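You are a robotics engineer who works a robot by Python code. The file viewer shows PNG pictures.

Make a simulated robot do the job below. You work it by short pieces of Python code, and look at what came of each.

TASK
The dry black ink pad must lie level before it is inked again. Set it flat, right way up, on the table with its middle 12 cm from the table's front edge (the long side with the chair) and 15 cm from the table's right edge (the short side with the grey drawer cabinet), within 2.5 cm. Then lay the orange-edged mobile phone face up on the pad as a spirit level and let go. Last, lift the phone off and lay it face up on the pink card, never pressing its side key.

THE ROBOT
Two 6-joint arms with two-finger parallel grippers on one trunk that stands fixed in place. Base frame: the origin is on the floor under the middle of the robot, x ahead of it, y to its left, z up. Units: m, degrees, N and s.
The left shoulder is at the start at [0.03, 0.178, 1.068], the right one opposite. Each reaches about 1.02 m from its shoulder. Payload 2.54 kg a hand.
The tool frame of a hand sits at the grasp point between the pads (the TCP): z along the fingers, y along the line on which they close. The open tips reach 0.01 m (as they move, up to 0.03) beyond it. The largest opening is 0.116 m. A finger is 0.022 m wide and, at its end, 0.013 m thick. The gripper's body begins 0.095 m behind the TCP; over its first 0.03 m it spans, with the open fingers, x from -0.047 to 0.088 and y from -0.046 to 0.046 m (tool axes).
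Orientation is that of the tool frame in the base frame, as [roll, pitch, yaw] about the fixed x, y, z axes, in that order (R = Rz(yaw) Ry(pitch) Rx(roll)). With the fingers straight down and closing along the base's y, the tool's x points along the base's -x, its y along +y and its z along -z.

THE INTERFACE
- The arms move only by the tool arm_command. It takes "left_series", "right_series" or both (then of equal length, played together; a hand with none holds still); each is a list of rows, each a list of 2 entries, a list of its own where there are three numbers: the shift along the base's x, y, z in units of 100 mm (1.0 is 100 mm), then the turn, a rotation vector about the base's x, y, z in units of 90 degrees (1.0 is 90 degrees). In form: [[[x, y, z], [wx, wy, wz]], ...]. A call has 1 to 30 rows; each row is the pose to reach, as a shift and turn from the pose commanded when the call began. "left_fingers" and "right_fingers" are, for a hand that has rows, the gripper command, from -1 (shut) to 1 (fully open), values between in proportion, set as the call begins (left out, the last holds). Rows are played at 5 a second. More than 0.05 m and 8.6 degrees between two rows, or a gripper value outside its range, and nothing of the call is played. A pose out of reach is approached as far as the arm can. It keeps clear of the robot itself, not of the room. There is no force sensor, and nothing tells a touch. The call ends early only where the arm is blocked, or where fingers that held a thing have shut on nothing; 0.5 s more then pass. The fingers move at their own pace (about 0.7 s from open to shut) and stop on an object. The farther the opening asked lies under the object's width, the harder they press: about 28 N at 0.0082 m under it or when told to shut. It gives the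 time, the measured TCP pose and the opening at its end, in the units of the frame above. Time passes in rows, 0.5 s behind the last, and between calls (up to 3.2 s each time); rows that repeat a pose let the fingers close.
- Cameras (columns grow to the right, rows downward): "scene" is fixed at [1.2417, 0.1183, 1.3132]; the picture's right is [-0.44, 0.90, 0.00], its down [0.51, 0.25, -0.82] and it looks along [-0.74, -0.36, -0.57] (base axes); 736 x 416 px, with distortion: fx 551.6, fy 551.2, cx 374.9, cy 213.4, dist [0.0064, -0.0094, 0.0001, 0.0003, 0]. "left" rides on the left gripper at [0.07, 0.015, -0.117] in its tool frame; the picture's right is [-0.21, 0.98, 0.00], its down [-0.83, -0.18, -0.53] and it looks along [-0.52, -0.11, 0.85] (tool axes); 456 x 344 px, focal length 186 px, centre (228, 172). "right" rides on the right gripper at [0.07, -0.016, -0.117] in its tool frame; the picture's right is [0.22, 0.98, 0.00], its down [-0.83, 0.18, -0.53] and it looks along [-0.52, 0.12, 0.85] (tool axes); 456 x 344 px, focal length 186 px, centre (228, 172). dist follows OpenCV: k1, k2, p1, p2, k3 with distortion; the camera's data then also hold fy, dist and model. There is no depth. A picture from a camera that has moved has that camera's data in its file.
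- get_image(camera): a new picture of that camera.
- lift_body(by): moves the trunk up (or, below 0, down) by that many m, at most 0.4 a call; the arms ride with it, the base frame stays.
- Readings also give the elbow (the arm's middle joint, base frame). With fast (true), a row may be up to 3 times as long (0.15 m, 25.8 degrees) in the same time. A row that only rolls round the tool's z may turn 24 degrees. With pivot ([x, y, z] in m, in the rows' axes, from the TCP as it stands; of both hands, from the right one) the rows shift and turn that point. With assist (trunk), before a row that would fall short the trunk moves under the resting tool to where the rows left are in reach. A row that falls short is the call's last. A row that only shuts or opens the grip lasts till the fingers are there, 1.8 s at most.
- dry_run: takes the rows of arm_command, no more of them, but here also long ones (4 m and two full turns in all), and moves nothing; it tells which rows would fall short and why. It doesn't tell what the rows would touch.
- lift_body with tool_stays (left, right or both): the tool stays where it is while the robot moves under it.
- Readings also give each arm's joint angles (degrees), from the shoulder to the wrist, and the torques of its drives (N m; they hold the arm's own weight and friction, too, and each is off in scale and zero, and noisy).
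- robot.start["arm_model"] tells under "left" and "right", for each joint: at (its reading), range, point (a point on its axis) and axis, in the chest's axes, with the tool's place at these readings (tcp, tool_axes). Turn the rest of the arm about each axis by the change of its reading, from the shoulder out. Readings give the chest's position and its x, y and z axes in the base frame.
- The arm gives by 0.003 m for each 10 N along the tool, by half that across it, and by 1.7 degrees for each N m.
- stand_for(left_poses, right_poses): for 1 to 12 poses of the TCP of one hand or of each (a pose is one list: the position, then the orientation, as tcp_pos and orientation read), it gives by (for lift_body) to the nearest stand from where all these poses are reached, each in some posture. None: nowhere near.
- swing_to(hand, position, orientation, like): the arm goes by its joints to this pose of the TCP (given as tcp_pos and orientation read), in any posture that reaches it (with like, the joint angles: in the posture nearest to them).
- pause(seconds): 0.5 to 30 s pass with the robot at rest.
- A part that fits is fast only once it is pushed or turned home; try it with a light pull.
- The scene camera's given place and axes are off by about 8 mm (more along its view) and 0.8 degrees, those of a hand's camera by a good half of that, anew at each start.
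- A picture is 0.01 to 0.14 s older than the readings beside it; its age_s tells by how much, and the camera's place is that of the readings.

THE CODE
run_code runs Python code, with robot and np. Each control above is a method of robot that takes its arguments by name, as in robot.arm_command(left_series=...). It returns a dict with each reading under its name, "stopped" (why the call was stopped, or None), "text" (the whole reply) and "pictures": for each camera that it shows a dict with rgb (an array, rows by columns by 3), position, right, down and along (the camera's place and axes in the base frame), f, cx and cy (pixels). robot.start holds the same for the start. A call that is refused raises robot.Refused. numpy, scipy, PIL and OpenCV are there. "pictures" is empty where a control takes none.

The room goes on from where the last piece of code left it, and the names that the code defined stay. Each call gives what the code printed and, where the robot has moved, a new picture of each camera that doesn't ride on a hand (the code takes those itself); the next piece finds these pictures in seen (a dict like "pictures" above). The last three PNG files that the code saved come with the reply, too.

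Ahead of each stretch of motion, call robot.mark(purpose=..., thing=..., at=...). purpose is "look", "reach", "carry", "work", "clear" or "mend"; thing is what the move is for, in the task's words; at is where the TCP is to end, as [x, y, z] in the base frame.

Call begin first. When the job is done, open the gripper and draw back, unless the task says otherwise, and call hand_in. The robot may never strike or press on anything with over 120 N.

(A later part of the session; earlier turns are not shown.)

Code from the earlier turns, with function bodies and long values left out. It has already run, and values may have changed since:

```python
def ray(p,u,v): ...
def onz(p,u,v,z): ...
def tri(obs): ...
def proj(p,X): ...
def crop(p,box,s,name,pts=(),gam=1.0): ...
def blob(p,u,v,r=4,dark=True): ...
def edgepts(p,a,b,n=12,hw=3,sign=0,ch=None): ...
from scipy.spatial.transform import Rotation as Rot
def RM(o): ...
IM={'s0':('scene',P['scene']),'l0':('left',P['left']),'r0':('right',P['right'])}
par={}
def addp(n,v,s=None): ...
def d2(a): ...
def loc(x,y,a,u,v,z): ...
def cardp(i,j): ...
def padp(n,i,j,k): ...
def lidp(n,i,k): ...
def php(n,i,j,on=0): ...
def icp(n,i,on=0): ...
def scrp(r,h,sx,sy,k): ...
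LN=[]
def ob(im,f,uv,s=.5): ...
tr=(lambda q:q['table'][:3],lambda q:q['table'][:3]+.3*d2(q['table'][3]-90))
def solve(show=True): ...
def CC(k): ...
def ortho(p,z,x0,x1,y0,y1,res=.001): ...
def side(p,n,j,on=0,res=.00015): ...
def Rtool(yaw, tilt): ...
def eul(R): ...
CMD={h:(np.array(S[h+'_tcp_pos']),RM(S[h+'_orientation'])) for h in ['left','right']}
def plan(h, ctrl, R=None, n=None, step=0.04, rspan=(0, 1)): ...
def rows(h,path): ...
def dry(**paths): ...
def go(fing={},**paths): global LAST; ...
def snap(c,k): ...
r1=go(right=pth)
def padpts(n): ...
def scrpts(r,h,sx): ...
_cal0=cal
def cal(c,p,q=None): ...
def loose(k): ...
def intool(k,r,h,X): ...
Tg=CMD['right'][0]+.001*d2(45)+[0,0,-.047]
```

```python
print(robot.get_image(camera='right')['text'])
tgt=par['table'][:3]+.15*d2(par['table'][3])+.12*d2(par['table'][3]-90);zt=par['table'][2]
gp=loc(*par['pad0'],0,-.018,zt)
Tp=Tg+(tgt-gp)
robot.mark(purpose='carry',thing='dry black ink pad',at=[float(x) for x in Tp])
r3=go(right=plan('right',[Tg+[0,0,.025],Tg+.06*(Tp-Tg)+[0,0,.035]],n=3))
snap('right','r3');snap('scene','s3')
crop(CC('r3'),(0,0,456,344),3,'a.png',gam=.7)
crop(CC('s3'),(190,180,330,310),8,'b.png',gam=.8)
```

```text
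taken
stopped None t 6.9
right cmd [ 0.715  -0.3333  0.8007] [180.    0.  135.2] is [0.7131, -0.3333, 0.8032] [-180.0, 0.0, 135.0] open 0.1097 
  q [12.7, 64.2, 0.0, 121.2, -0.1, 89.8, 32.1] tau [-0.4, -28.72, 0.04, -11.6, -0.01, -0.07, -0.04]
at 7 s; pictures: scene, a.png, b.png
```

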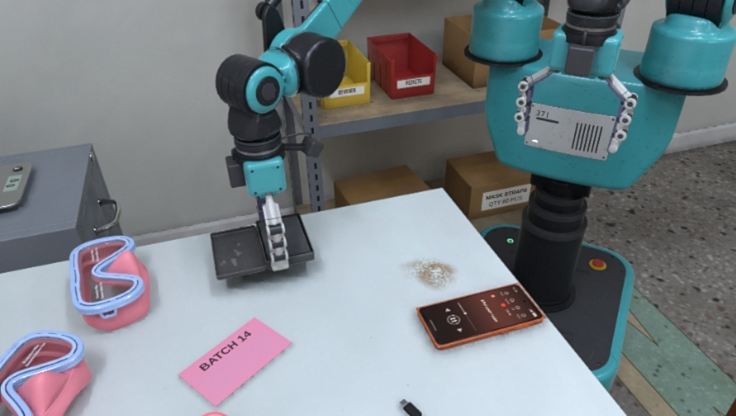

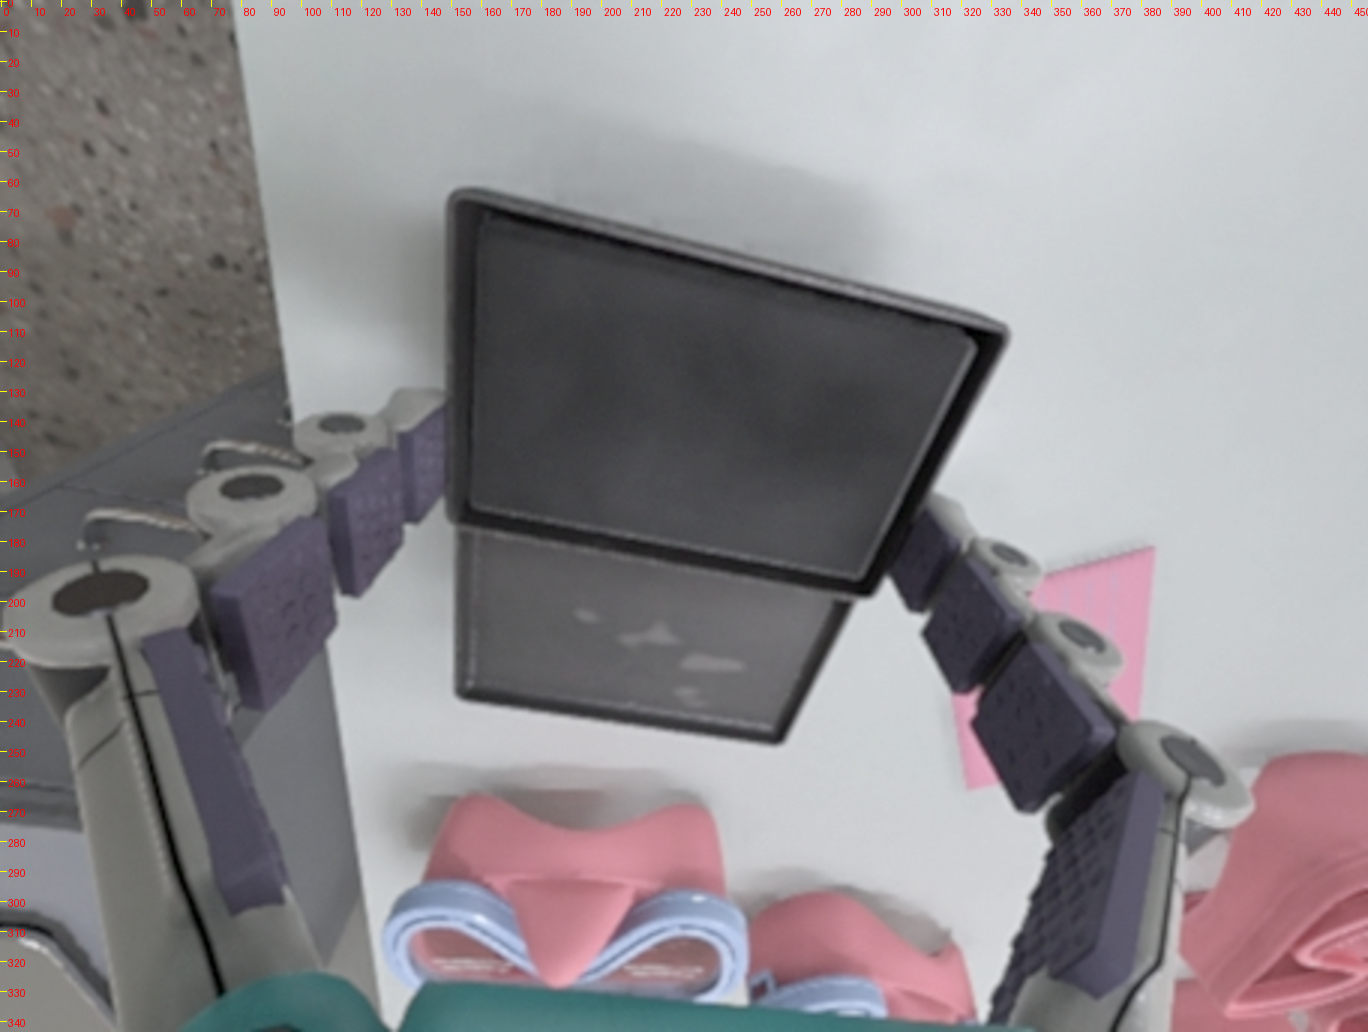

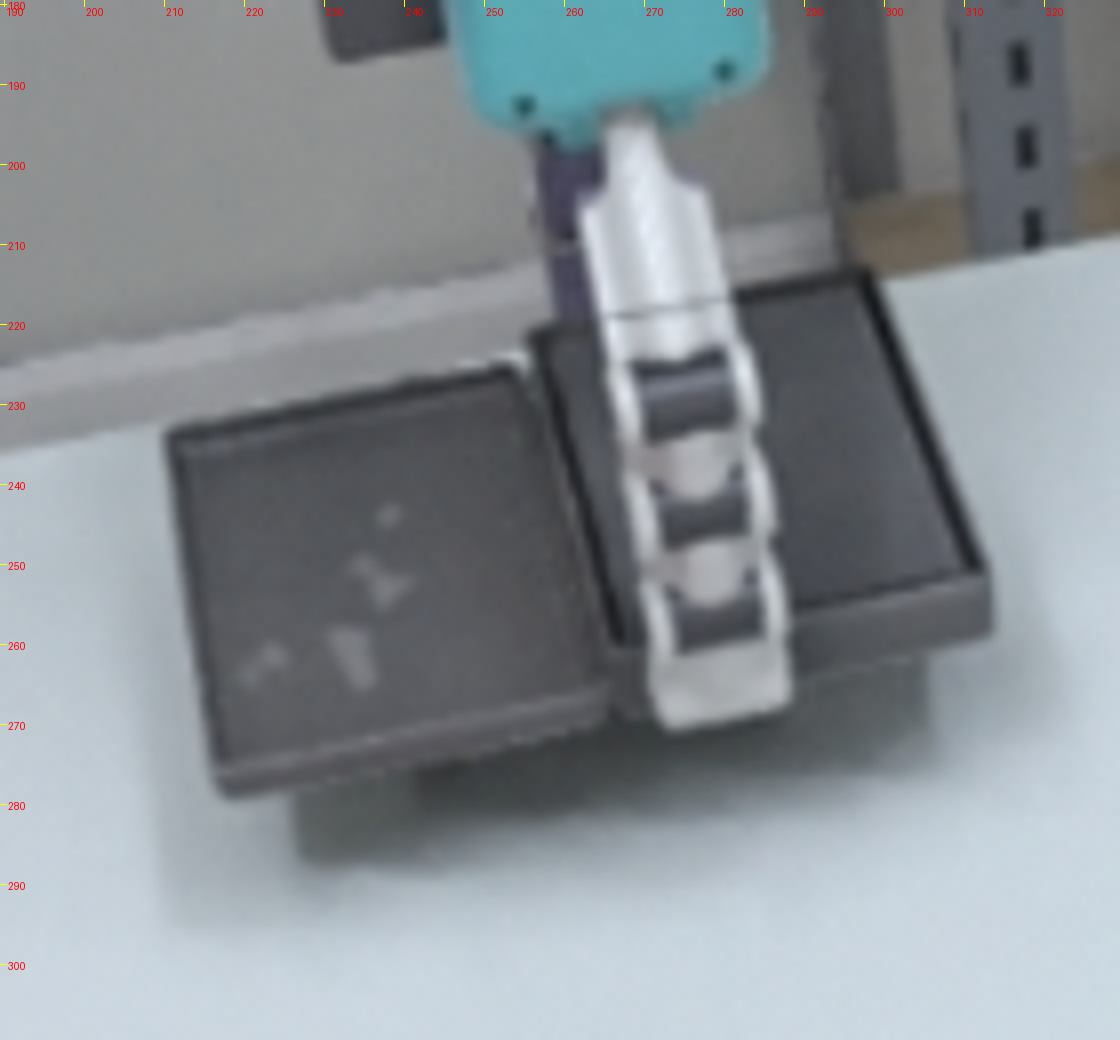

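```python
Tp2=Tp+[.001,0,.001]-.001*d2(-45)
pth=plan('right',[CMD['right'][0]*.6+Tp2*.4+[0,0,.035],Tp2+[0,0,.06],Tp2+[0,0,.035],Tp2+[0,0,.006]],n=9)
pth+=[(Tp2,pth[-1][1])]
r4=go(right=pth)
snap('right','r4');snap('scene','s4');snap('left','l4')
addp('pad1',[*(tgt-.019*d2(-45))[:2],45.2])
crop(CC('r4'),(0,0,456,344),3,'a.png',[proj(CC('r4'),X) for X in padpts('pad1')],gam=.7)
crop(CC('s4'),(330,180,470,300),8,'b.png',[proj(CC('s4'),X) for X in padpts('pad1')],gam=.8)
crop(CC('l4'),(40,70,280,270),5,'c.png',[proj(CC('l4'),X) for X in padpts('pad1')],gam=.8)
```

```text
stopped None t 9.2
right cmd [ 0.5802 -0.1536  0.7667] [180.    0.  135.2] is [0.5801, -0.1527, 0.7702] [-179.9, 0.0, 135.1] open 0.1097 
  q [-2.7, 50.5, 0.0, 147.4, -0.1, 89.9, 47.6] tau [-0.38, -23.03, -0.07, -7.94, -0.11, -0.06, -0.03]
at 9 s; pictures: scene, a.png, b.png, c.png
```

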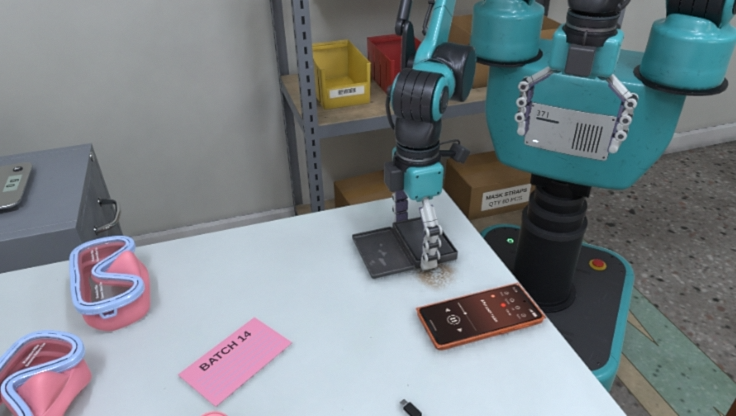

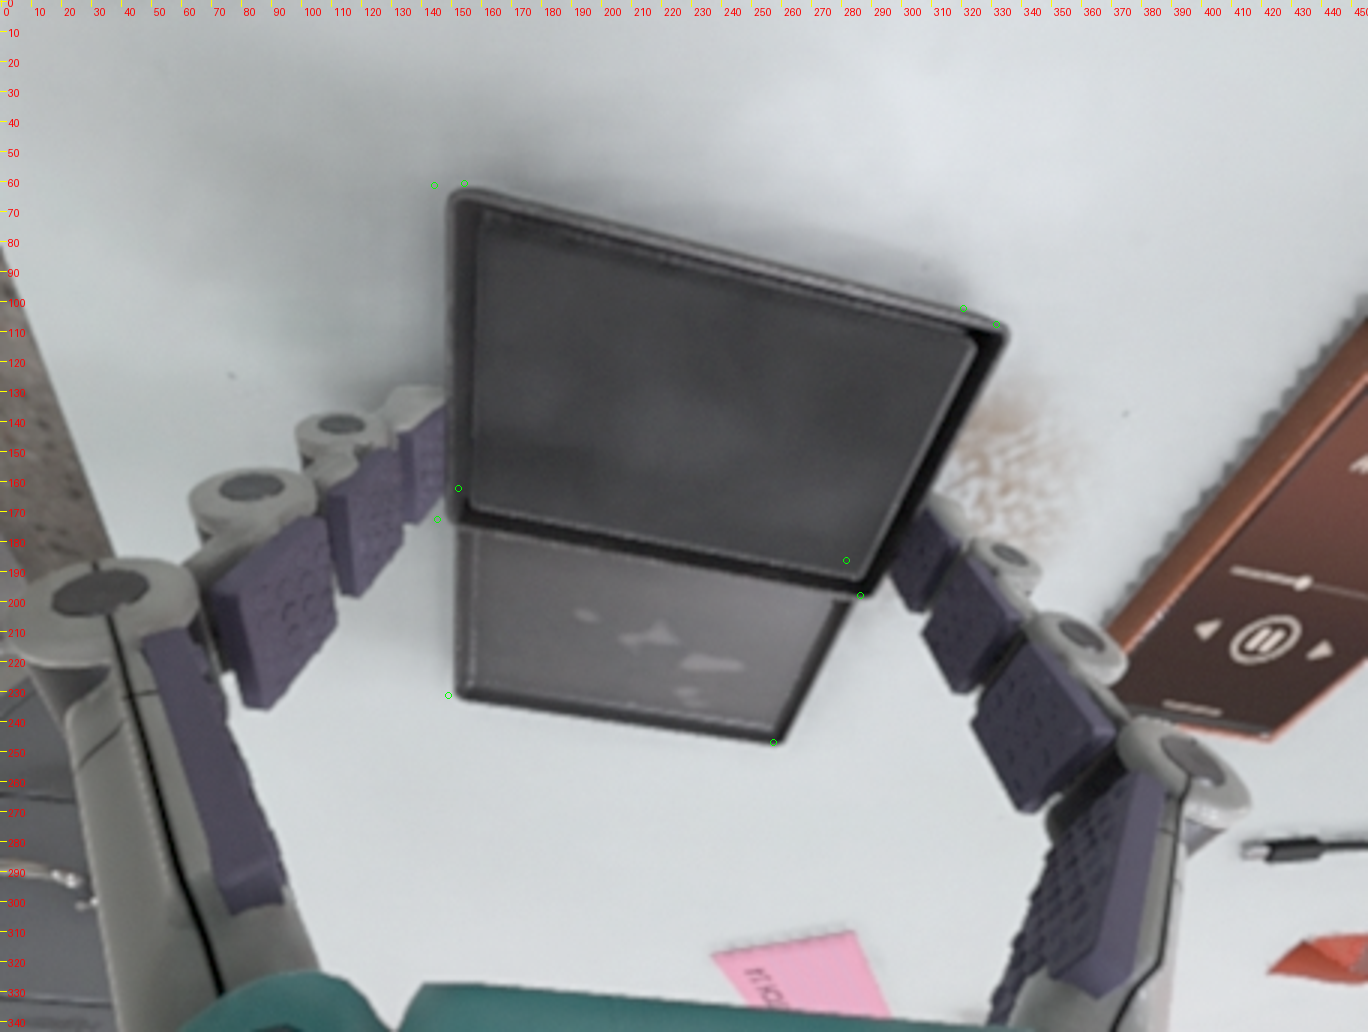

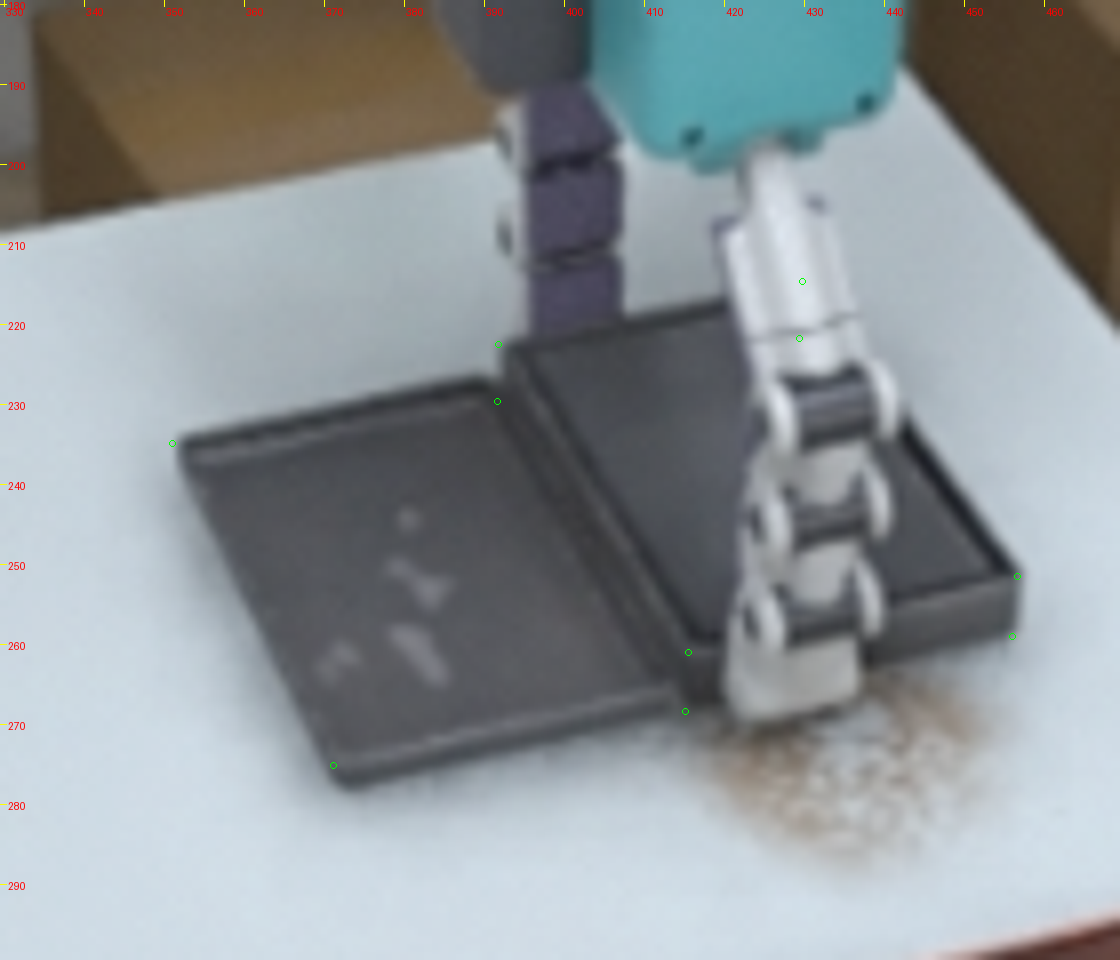

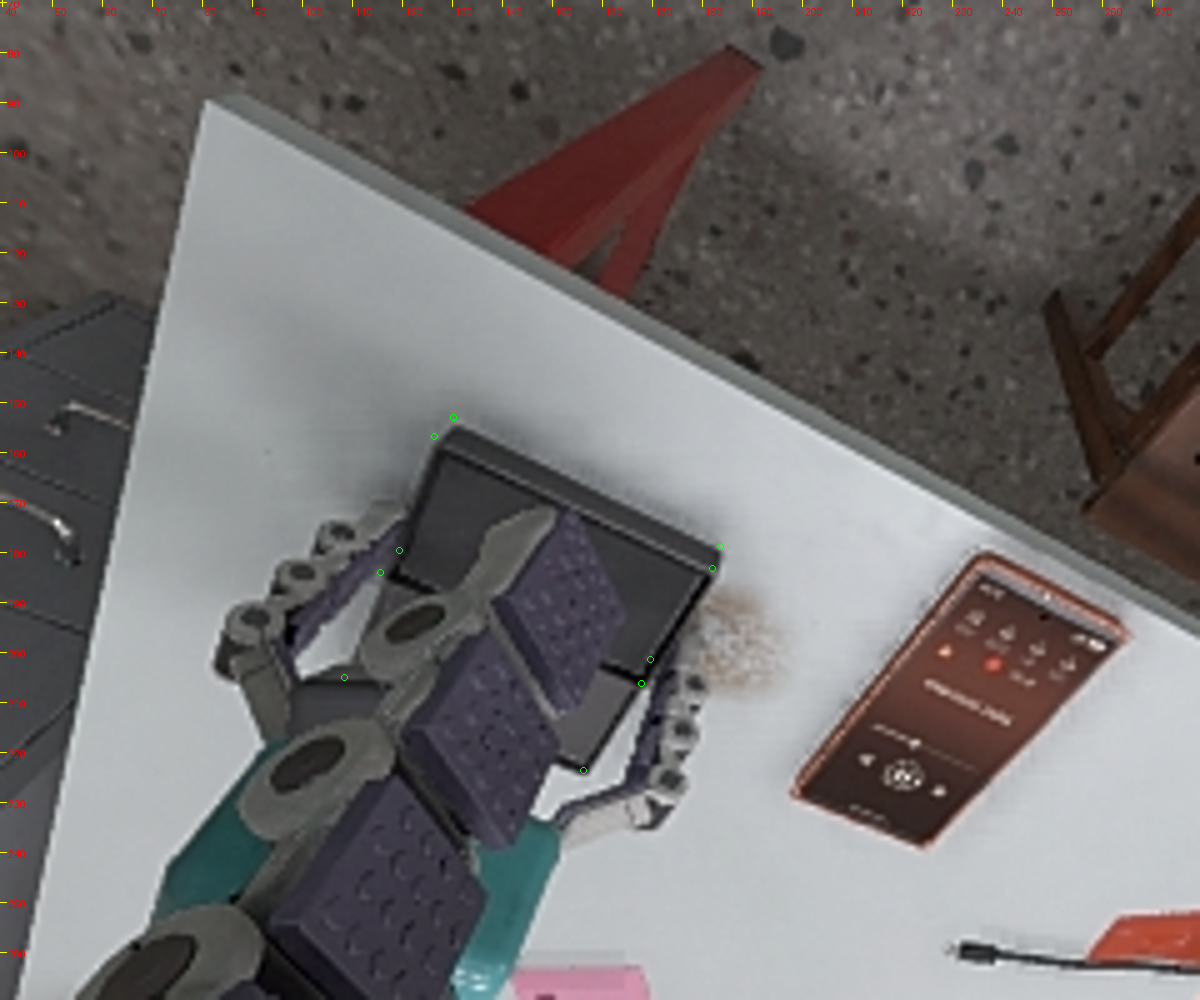

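```python
go(right=[(Tp2+[0,0,-.002],CMD['right'][1])])
robot.mark(purpose='clear',thing='dry black ink pad',at=[float(x) for x in Tp2+[0,0,.04]])
go({'right':.116},right=[CMD['right']])
TILT=38
def phgrasp(n,zc,ext=.022,u=-.008):
    R=Rtool(par[n][2]-180,TILT);return loc(*par[n],u,0,zc)-R@np.array([.011,0,ext]),R
Th,Rh=phgrasp('ph0',zt+.04)
T0=CMD['right'][0]
pr=plan('right',[T0+[0,0,.12],T0+[0,0,.13],Th+[-.03,0,.08],Th],Rh,n=14,rspan=(.12,.9))
pl=plan('left',[[.45,.25,.985]],n=7);pl+=[pl[-1]]*(len(pr)-len(pl))
print([ (p[0]-T0).round(3) for p in pr[:5]])
dry(right=pr,left=pl)
def screwtool(k,r,h,pts):
    p=_cal0(*IM[k]);T=np.array(r[h+'_tcp_pos']);R=RM(r[h+'_orientation']);out=[]
    for u,v in pts:
        o,d=ray(p,u,v);o=R.T@(o-T);d=R.T@d;out.append(o+d*(par['scr'][0]-o[0])/d[0])
    return np.array(out)
print(screwtool('r1',r1,'right',[(102.8,142.5),(68.7,164.7),(343.9,189),(371.2,217.5),(411.3,261.3)]))
print(screwtool('r4',r4,'right',[(113.3,141),(83.3,162),(336,185.3),(361,212),(397.7,254)]))
```

```text
stopped None t 9.9
right cmd [ 0.5802 -0.1536  0.7647] [180.    0.  135.2] is [0.5805, -0.1539, 0.7682] [-180.0, 0.1, 135.1] open 0.1097 
  q [-2.6, 50.7, 0.0, 147.7, -0.1, 89.9, 47.5] tau [-0.53, -22.88, -0.09, -7.32, 0.0, 0.04, -0.05]
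stopped None t 10.5
right cmd [ 0.5802 -0.1536  0.7647] [180.    0.  135.2] is [0.5807, -0.1529, 0.7672] [-179.9, 0.0, 135.1] open 0.1161 
  q [-2.7, 50.8, 0.0, 147.7, 0.0, 89.9, 47.6] tau [-0.62, -23.11, -0.11, -7.93, -0.1, -0.12, -0.03]
[array([0.   , 0.   , 0.011]), array([0.   , 0.   , 0.027]), array([0.   , 0.001, 0.046]), array([0.002, 0.003, 0.069]), array([0.006, 0.011, 0.092])]
every row is in reach
[[ 0.0126 -0.0706 -0.02  ]
 [ 0.0126 -0.0712 -0.0441]
 [ 0.0126  0.0714 -0.0192]
 [ 0.0126  0.0727 -0.0432]
 [ 0.0126  0.073  -0.0673]]
[[ 0.0126 -0.0661 -0.0157]
 [ 0.0126 -0.0666 -0.0397]
 [ 0.0126  0.0667 -0.0166]
 [ 0.0126  0.0682 -0.0397]
 [ 0.0126  0.0683 -0.0639]]
at 11 s; pictures: scene
```

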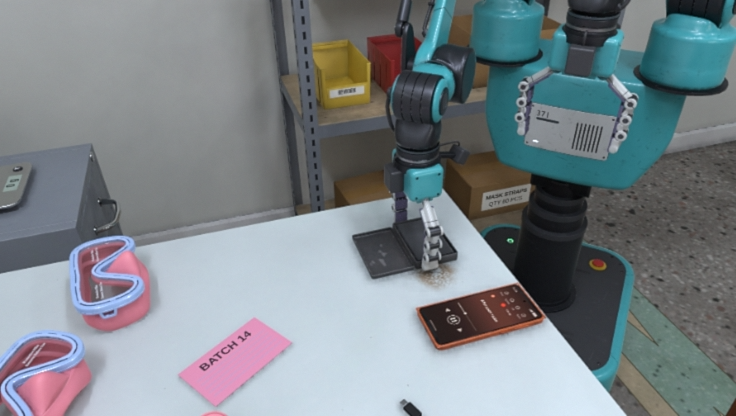

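```python
pl=plan('left',[[.45,.25,.985]],n=8)
go(right=plan('right',[T0+[0,0,.04]],n=3),left=pl[:3])
robot.mark(purpose='reach',thing='orange-edged mobile phone',at=[float(x) for x in phgrasp('ph0',zt+.002)[0]])
T1=CMD['right'][0]
Th,Rh=phgrasp('ph0',zt+.03)
pr=plan('right',[T1+[0.01,0.01,.04],Th+[-.01,-.01,.05],Th],Rh,n=10)
pl=pl[3:]+[pl[-1]]*5
r5=go({'right':.092},right=pr,left=pl)
snap('right','r5');snap('scene','s5');snap('left','l5')
def phpts(n,on=0): return [php(n,i,j,on)(par) for i in(-1,1) for j in(-1,1)]+[icp(n,i,on)(par) for i in range(7)]
crop(CC('r5'),(0,0,456,344),3,'a.png',[proj(CC('r5'),X) for X in phpts('ph0')],gam=.8)
crop(CC('s5'),(340,170,600,370),6,'b.png',[proj(CC('s5'),X) for X in padpts('pad1')+phpts('ph0')],gam=.8)
crop(CC('l5'),(0,0,456,344),3,'c.png',[proj(CC('l5'),X) for X in padpts('pad1')],gam=.8)
```

```text
stopped None t 12.5
right cmd [ 0.5802 -0.1536  0.8047] [180.    0.  135.2] is [0.5782, -0.1528, 0.8077] [-179.9, 0.0, 135.1] open 0.1161 
  q [-2.6, 45.3, 0.0, 143.1, 0.0, 89.9, 47.5] tau [-0.47, -22.51, -0.07, -8.48, -0.09, -0.13, -0.05]
left cmd [0.4599 0.1086 0.958 ] [ 179.9   -0.1 -179.9] is [0.4616, 0.1102, 0.9585] [179.8, -0.1, -179.9] open 0.1159 
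  q [-9.0, 13.1, 0.0, 129.1, -0.1, 89.9, 9.1] tau [1.8, -15.28, 0.22, -9.45, 0.07, 0.07, 0.13]
stopped None t 15.9
right cmd [ 0.6866 -0.0096  0.8069] [180.   38.  135.1] is [0.6876, -0.0102, 0.8103] [179.7, 37.9, 134.8] open 0.0918 
  q [-26.5, 58.2, 0.0, 139.6, -36.5, 78.6, 75.5] tau [-0.23, -25.9, -0.1, -9.3, -1.12, -0.44, -0.05]
left cmd [0.45  0.25  0.985] [ 179.9   -0.1 -179.9] is [0.4492, 0.2538, 0.985] [179.9, -0.1, -179.9] open 0.1159 
  q [10.0, 8.6, 0.0, 124.3, 0.0, 89.9, -10.0] tau [1.07, -13.15, 0.12, -9.08, 0.12, 0.14, 0.16]
at 16 s; pictures: scene, a.png, b.png, c.png
```

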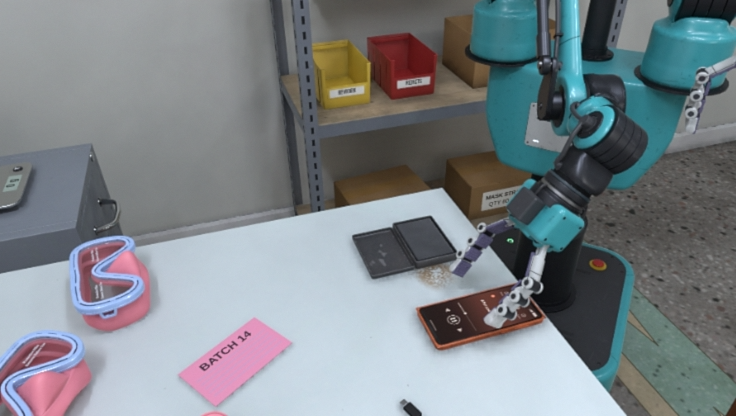

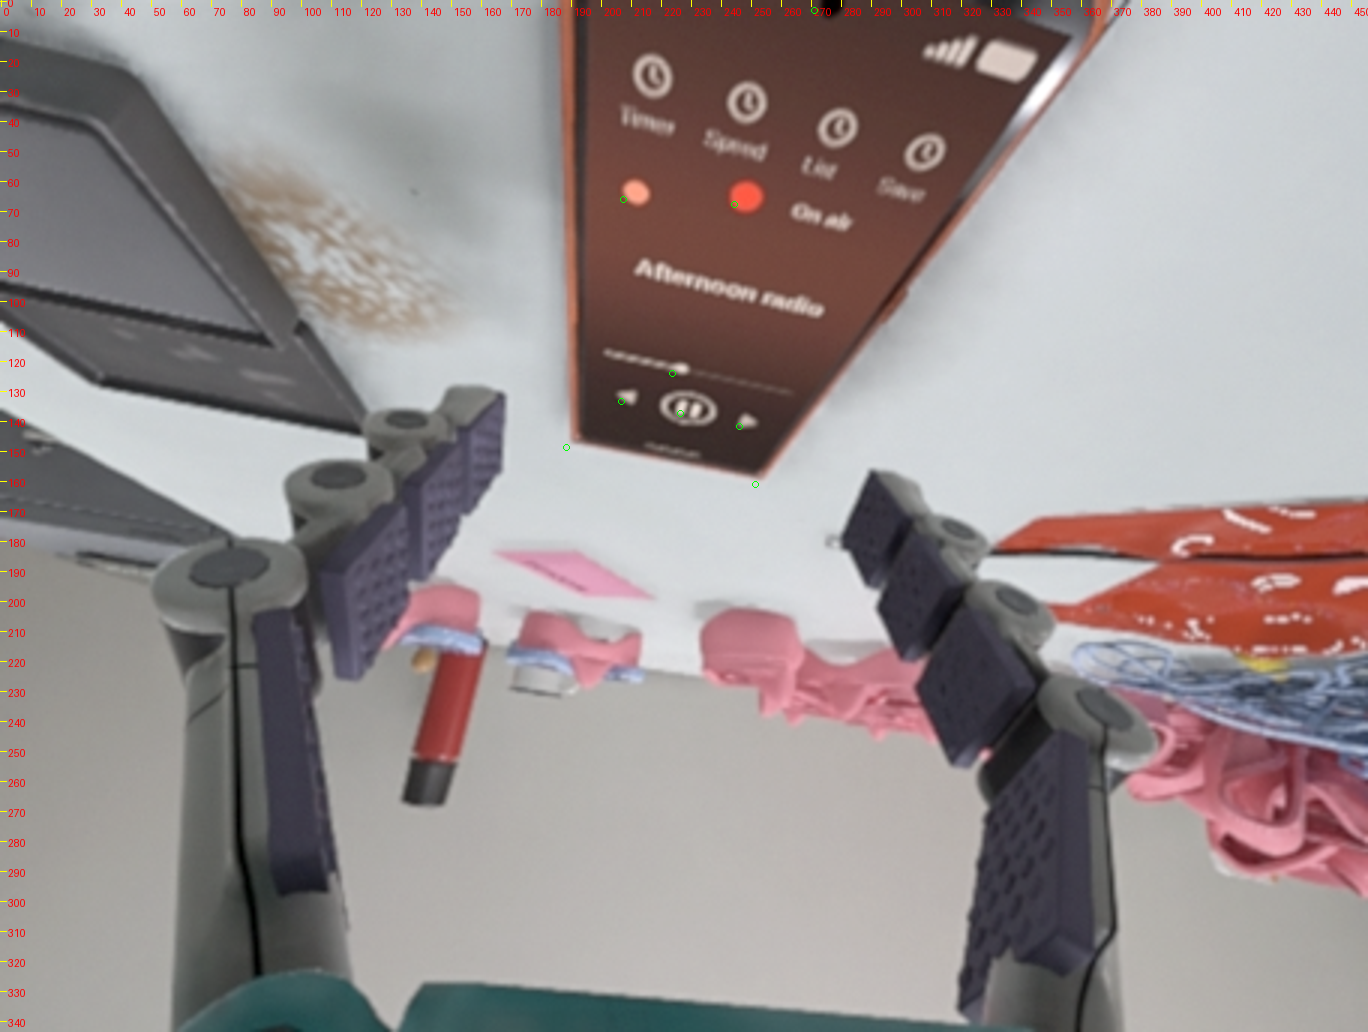

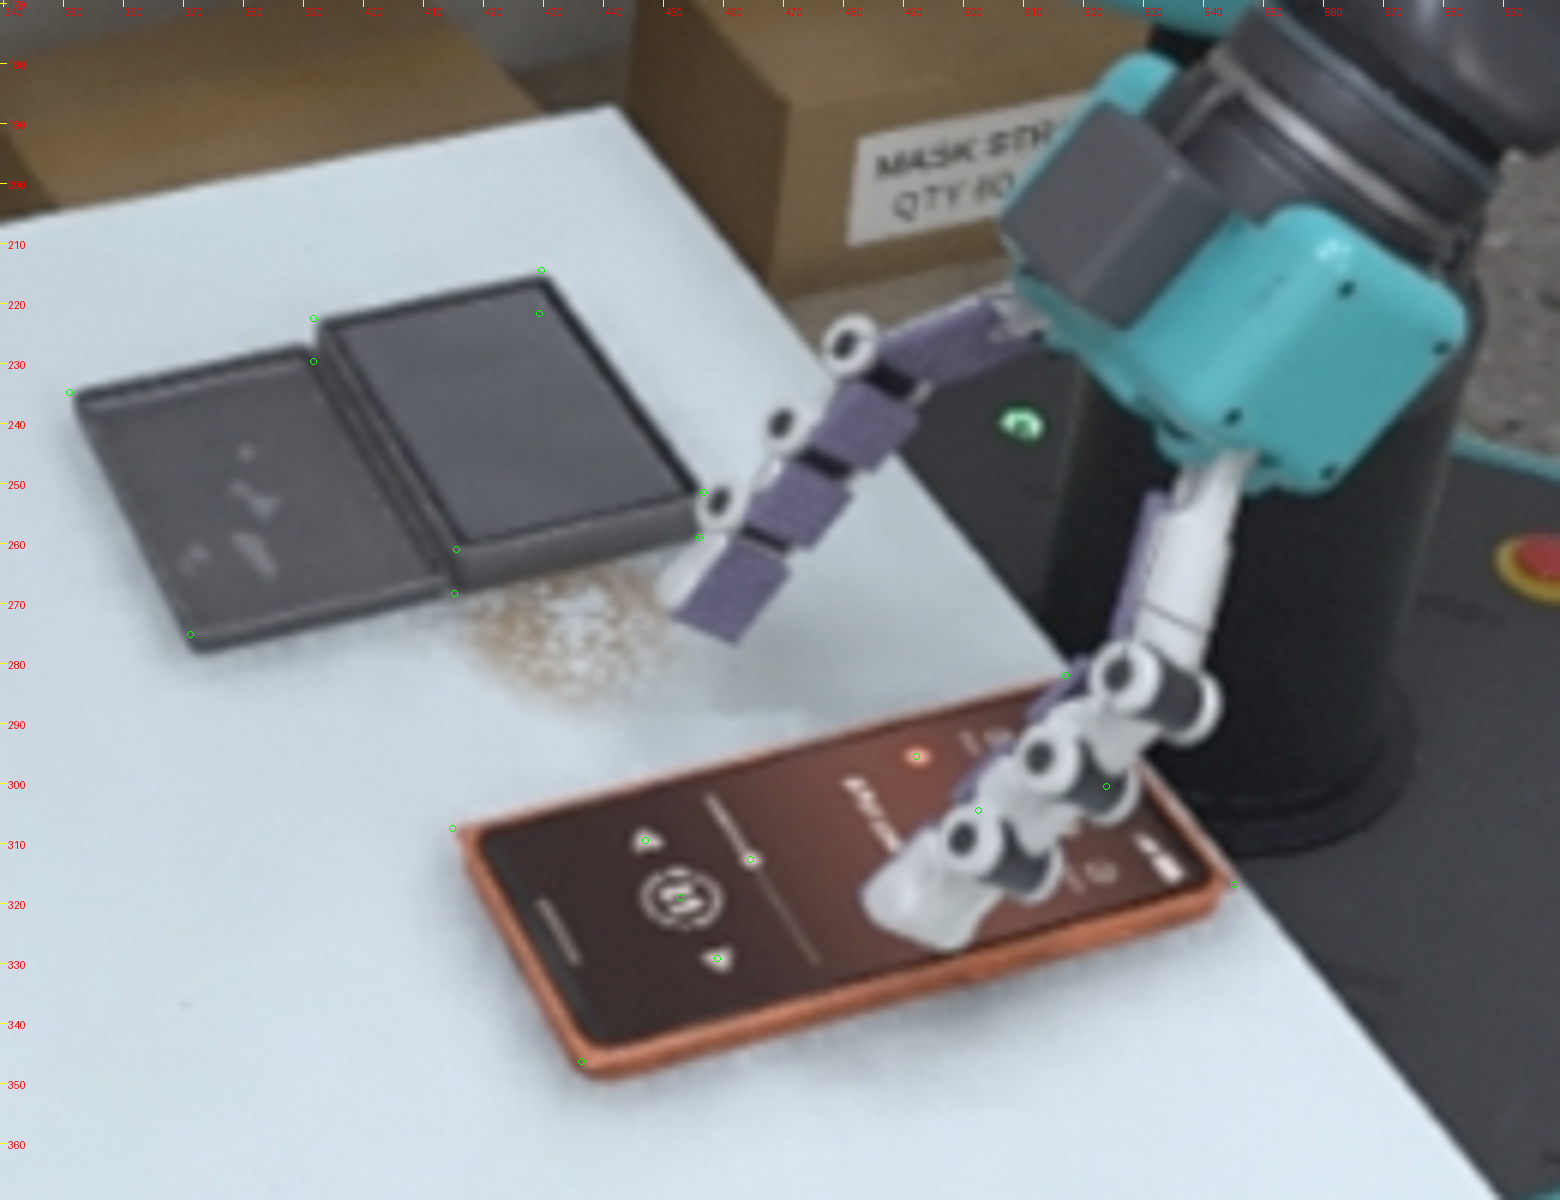

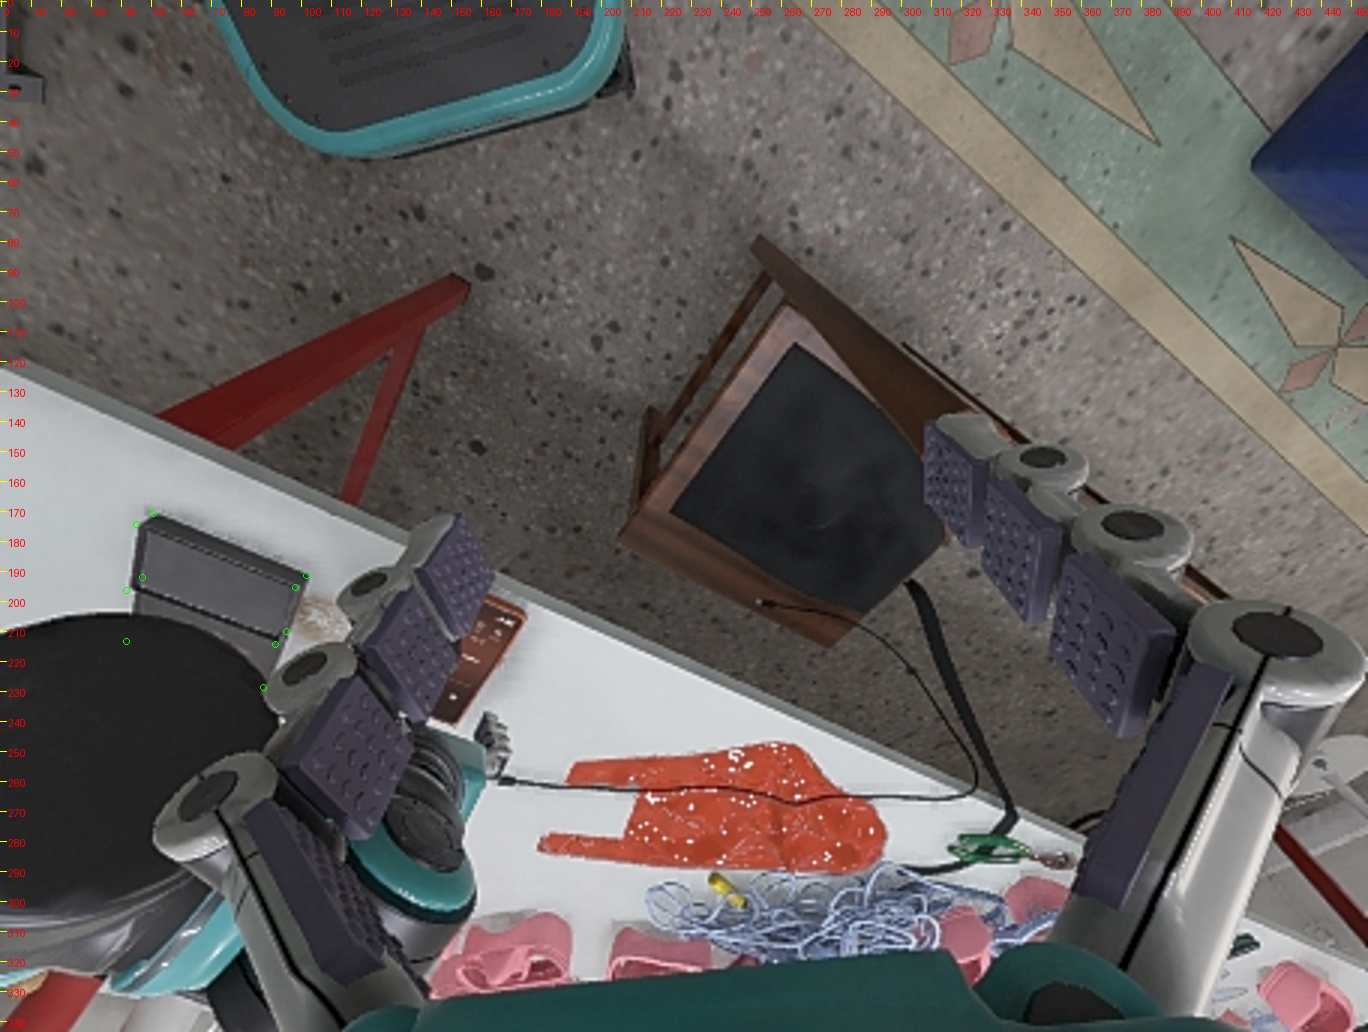

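```python
loose('r5');loose('l5')
ic5=[(209,131.8),(249,140.2),(229,135.8),(226.8,122.6),(211.4,63.5),(248,65)]
for i,uv in enumerate(ic5): ob('r5',icp('ph0',i),uv,.5)
ob('r5',php('ph0',-1,1),(190.3,147.3),.7);ob('r5',php('ph0',-1,-1),(254.3,159.8),.7)
for ij,uv in zip([(-1,-1),(-1,1),(1,1),(1,-1)],[(163,183),(193,182.7),(218,199),(192,198)]): ob('r5',cardp(*ij),uv,1)
for ijk,uv in [((-1,-1,1),(392.2,222.6)),((-1,1,1),(430.4,214.6)),((1,-1,1),(416,260.6)),((1,-1,0),(415.6,268))]: ob('s5',padp('pad1',*ijk),uv,.6)
ob('s5',lidp('pad1',-1,1),(351.4,234.8),.6);ob('s5',lidp('pad1',1,0),(372,278.6),.6)
def toolw(k,r,h,Xt,q):
    X=np.array(r[h+'_tcp_pos'])+RM(r[h+'_orientation'])@np.array(Xt);e=q['e_'+k];c=IM[k][1]['position']
    return c+e[:3]+Rot.from_rotvec(e[3:]).as_matrix()@(X-c)
addp('f92',[-.013,.009]);addp('tip',[.0105,.058,.005])
def fscr(k,r,f,sx,sy,j): return lambda q: toolw(k,r,'right',[sx*q['scr'][0],sy*(q['scr'][1+2*j]+q[f][0]),q['scr'][2+2*j]+q[f][1]],q)
def ftip(k,r,f,sx,sy): return lambda q: toolw(k,r,'right',[sx*q['tip'][0],sy*(q['tip'][1]+q[f][0]),q['tip'][2]+q[f][1]],q)
for sy,pts in [(-1,[(459.3,252.9),(469.7,240),(480.5,226.7)]),(1,[(499.7,309.2),(512.7,295.6),(526,282)])]:
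    for j,uv in enumerate(pts): ob('s5',fscr('r5',r5,'f92',-1,sy,j),uv,.4)
for sy,pts in [(-1,[(134,139.3),(112,158.5),(76,187.7)]),(1,[(317,176.8),(338,200),(368,236.3)])]:
    for j,uv in enumerate(pts): ob('r5',fscr('r5',r5,'f92',1,sy,j),uv,.7)
ob('s5',ftip('r5',r5,'f92',1,-1),(462.2,277),.5);ob('s5',ftip('r5',r5,'f92',-1,-1),(451.2,272.3),.5)
for sx,sy,uv in [(1,-1,(168,130.5)),(-1,-1,(167.3,154)),(1,1,(290.3,155.8)),(-1,1,(279.3,178))]: ob('r5',ftip('r5',r5,'f92',sx,sy),uv,.8)
solve()
def inobj(n,X):
    d=X-np.array([par[n][0],par[n][1],par['table'][2]]);return np.array([d@d2(par[n][2]),d@d2(par[n][2]+90),d[2]])
for sx in(1,-1):
    for sy in(-1,1): print(sx,sy,inobj('ph0',ftip('r5',r5,'f92',sx,sy)(par)))
for uv in [(302,96),(294,107)]: print('key',inobj('ph0',onz(CC('r5'),*uv,par['table'][2]+.0045)))
def edges(X): d=X-par['table'][:3];return 'front %.4f right %.4f'%(d@d2(par['table'][3]-90),d@d2(par['table'][3]))
print('tray',edges(loc(*par['pad1'],0,0,0)),'whole',edges(loc(*par['pad1'],0,-par['padd'][3]/2,0)))
crop(CC('r5'),(150,0,380,190),6,'a.png',[proj(CC('r5'),X) for X in phpts('ph0')],gam=.8)
```

```text
rms 0.632878246192478 max 4.499576722729444
  big r5 [368.  236.3] [-3.1497 -0.455 ]
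scene [-0.002  -0.0073 -0.0044 -0.0021 -0.0141  0.0032] +- [0.0021 0.0021 0.0036 0.0016 0.0022 0.001 ]
left [-0.0039 -0.0012 -0.001   0.0024  0.0105  0.0021] +- [0.0003 0.0012 0.0018 0.0018 0.0018 0.0015]
right [-0.0006  0.0038  0.0081  0.012   0.0104 -0.0032] +- [0.0003 0.0011 0.0018 0.0016 0.0016 0.0014]
fs [ 0.0046 -0.0006  0.0016] +- [0.0042 0.0025 0.0023]
table [ 0.3892 -0.1765  0.7544 45.1354] +- [0.0006 0.0006 0.0021 0.0978]
card [  0.8942  -0.2668 -12.0963   0.1272   0.0763] +- [0.0007 0.0009 0.2078 0.0005 0.0005]
pad0 [ 0.7104 -0.3322 45.344 ] +- [0.0006 0.0007 0.1886]
padd [0.1069 0.0698 0.0151 0.0721 0.007 ] +- [0.0005 0.0004 0.0005 0.0005 0.0006]
ph0 [  0.6846  -0.007  135.2291] +- [0.0008 0.0006 0.3284]
phd [0.1628 0.076  0.0089] +- [0.0011 0.0009 0.0003]
scr [ 0.0112  0.0703 -0.0215  0.071  -0.0455  0.0715 -0.0693] +- [0.0003 0.0003 0.0021 0.0003 0.0021 0.0003 0.0021]
ic [-0.0405  0.0195 -0.0407 -0.02   -0.0404  0.     -0.02    0.0057  0.0332  0.0242  0.0382  0.0031  0.0703 -0.0002] +- [0.0007 0.0006 0.0007 0.0006 0.0007 0.0006 0.0006 0.0006 0.0006 0.0007 0.0006 0.0007 0.0007 0.0009]
e_r1 [-0.0018  0.0012  0.0001 -0.002   0.0022 -0.0004] +- [0.0008 0.0009 0.0007 0.0026 0.0025 0.0019]
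pad1 [ 0.5653 -0.1408 45.3097] +- [0.0009 0.0006 0.3883]
e_r5 [-0.0016  0.0001  0.0022  0.     -0.0002 -0.0021] +- [0.001  0.001  0.0007 0.0024 0.0025 0.0022]
e_l5 [-0. -0. -0.  0.  0.  0.] +- [0.0015 0.0015 0.0015 0.003  0.003  0.003 ]
f92 [-0.0112  0.014 ] +- [0.0003 0.0003]
tip [0.0106 0.0579 0.0055] +- [0.0004 0.0005 0.0022]
1 -1 [-0.0066  0.0482  0.0361]
1 1 [-0.0072 -0.0452  0.0365]
-1 -1 [-0.0233  0.0484  0.0491]
-1 1 [-0.0238 -0.045   0.0495]
key [ 0.022  -0.0401  0.0045]
key [ 0.0105 -0.0404  0.0045]
tray front 0.0997 right 0.1496 whole front 0.1357 right 0.1497
at 16 s; pictures: a.png
```

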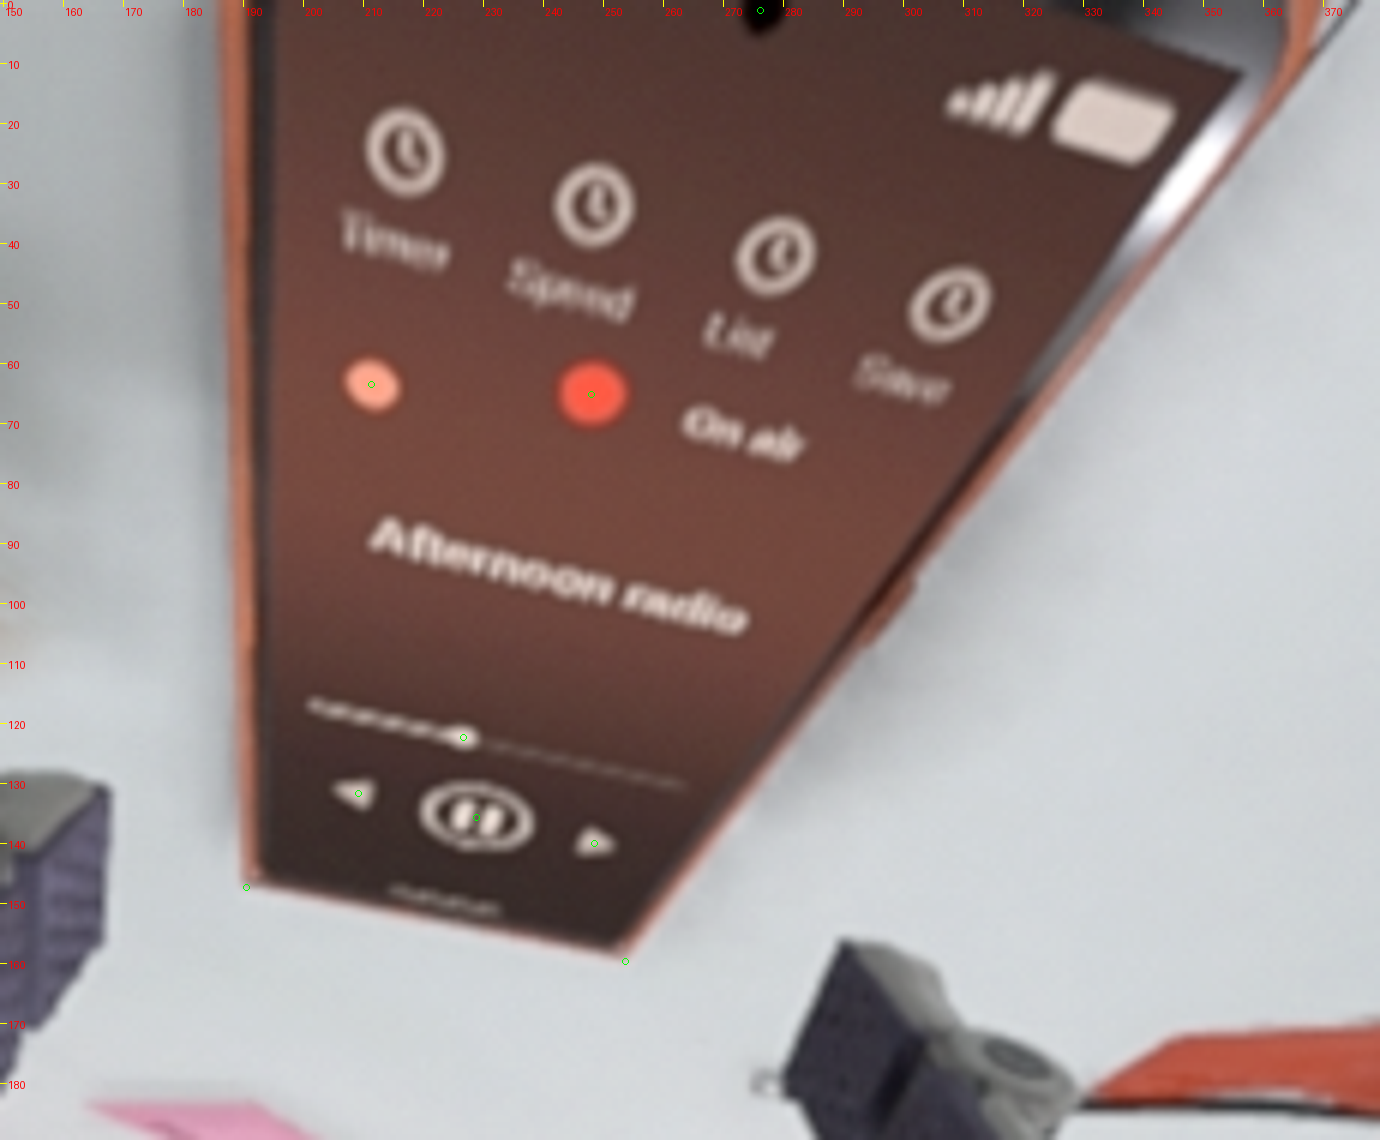

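```python
pp={'r1':(r1,[(102.8,142.5),(68.7,164.7),(12,201.5),(343.9,189),(371.2,217.5),(411.3,261.3)]),'r4':(r4,[(113.3,141),(83.3,162),(33,197),(336,185.3),(361,212),(397.7,254)]),'r5':(r5,[(134,139.3),(112,158.5),(76,187.7),(317,176.8),(338,200),(368,236.3)])}
for k,(r,pts) in pp.items(): print(k,screwtool(k,r,'right',pts)[:,1:].round(4).tolist())
crop(CC('r5'),(40,120,400,280),4,'a.png',[proj(CC('r5'),fscr('r5',r5,'f92',1,sy,j)(par)) for sy in(-1,1) for j in range(3)]+[proj(CC('r5'),ftip('r5',r5,'f92',sx,sy)(par)) for sy in(-1,1) for sx in (-1,1)],gam=.7)
crop(CC('s5'),(440,210,560,340),10,'b.png',[proj(CC('s5'),fscr('r5',r5,'f92',-1,sy,j)(par)) for sy in(-1,1) for j in range(3)]+[proj(CC('s5'),ftip('r5',r5,'f92',sx,sy)(par)) for sy in(-1,1) for sx in (-1,1)],gam=.9)
```

```text
r1 [[-0.0705, -0.0214], [-0.071, -0.0452], [-0.0716, -0.0684], [0.0706, -0.0201], [0.0718, -0.044], [0.072, -0.068]]
r4 [[-0.066, -0.0171], [-0.0665, -0.0408], [-0.0671, -0.0643], [0.0659, -0.0175], [0.0673, -0.0406], [0.0673, -0.0646]]
r5 [[-0.0595, -0.0064], [-0.0597, -0.0311], [-0.0605, -0.0549], [0.0585, -0.0076], [0.061, -0.0306], [0.0619, -0.0553]]
at 16 s; pictures: a.png, b.png
```

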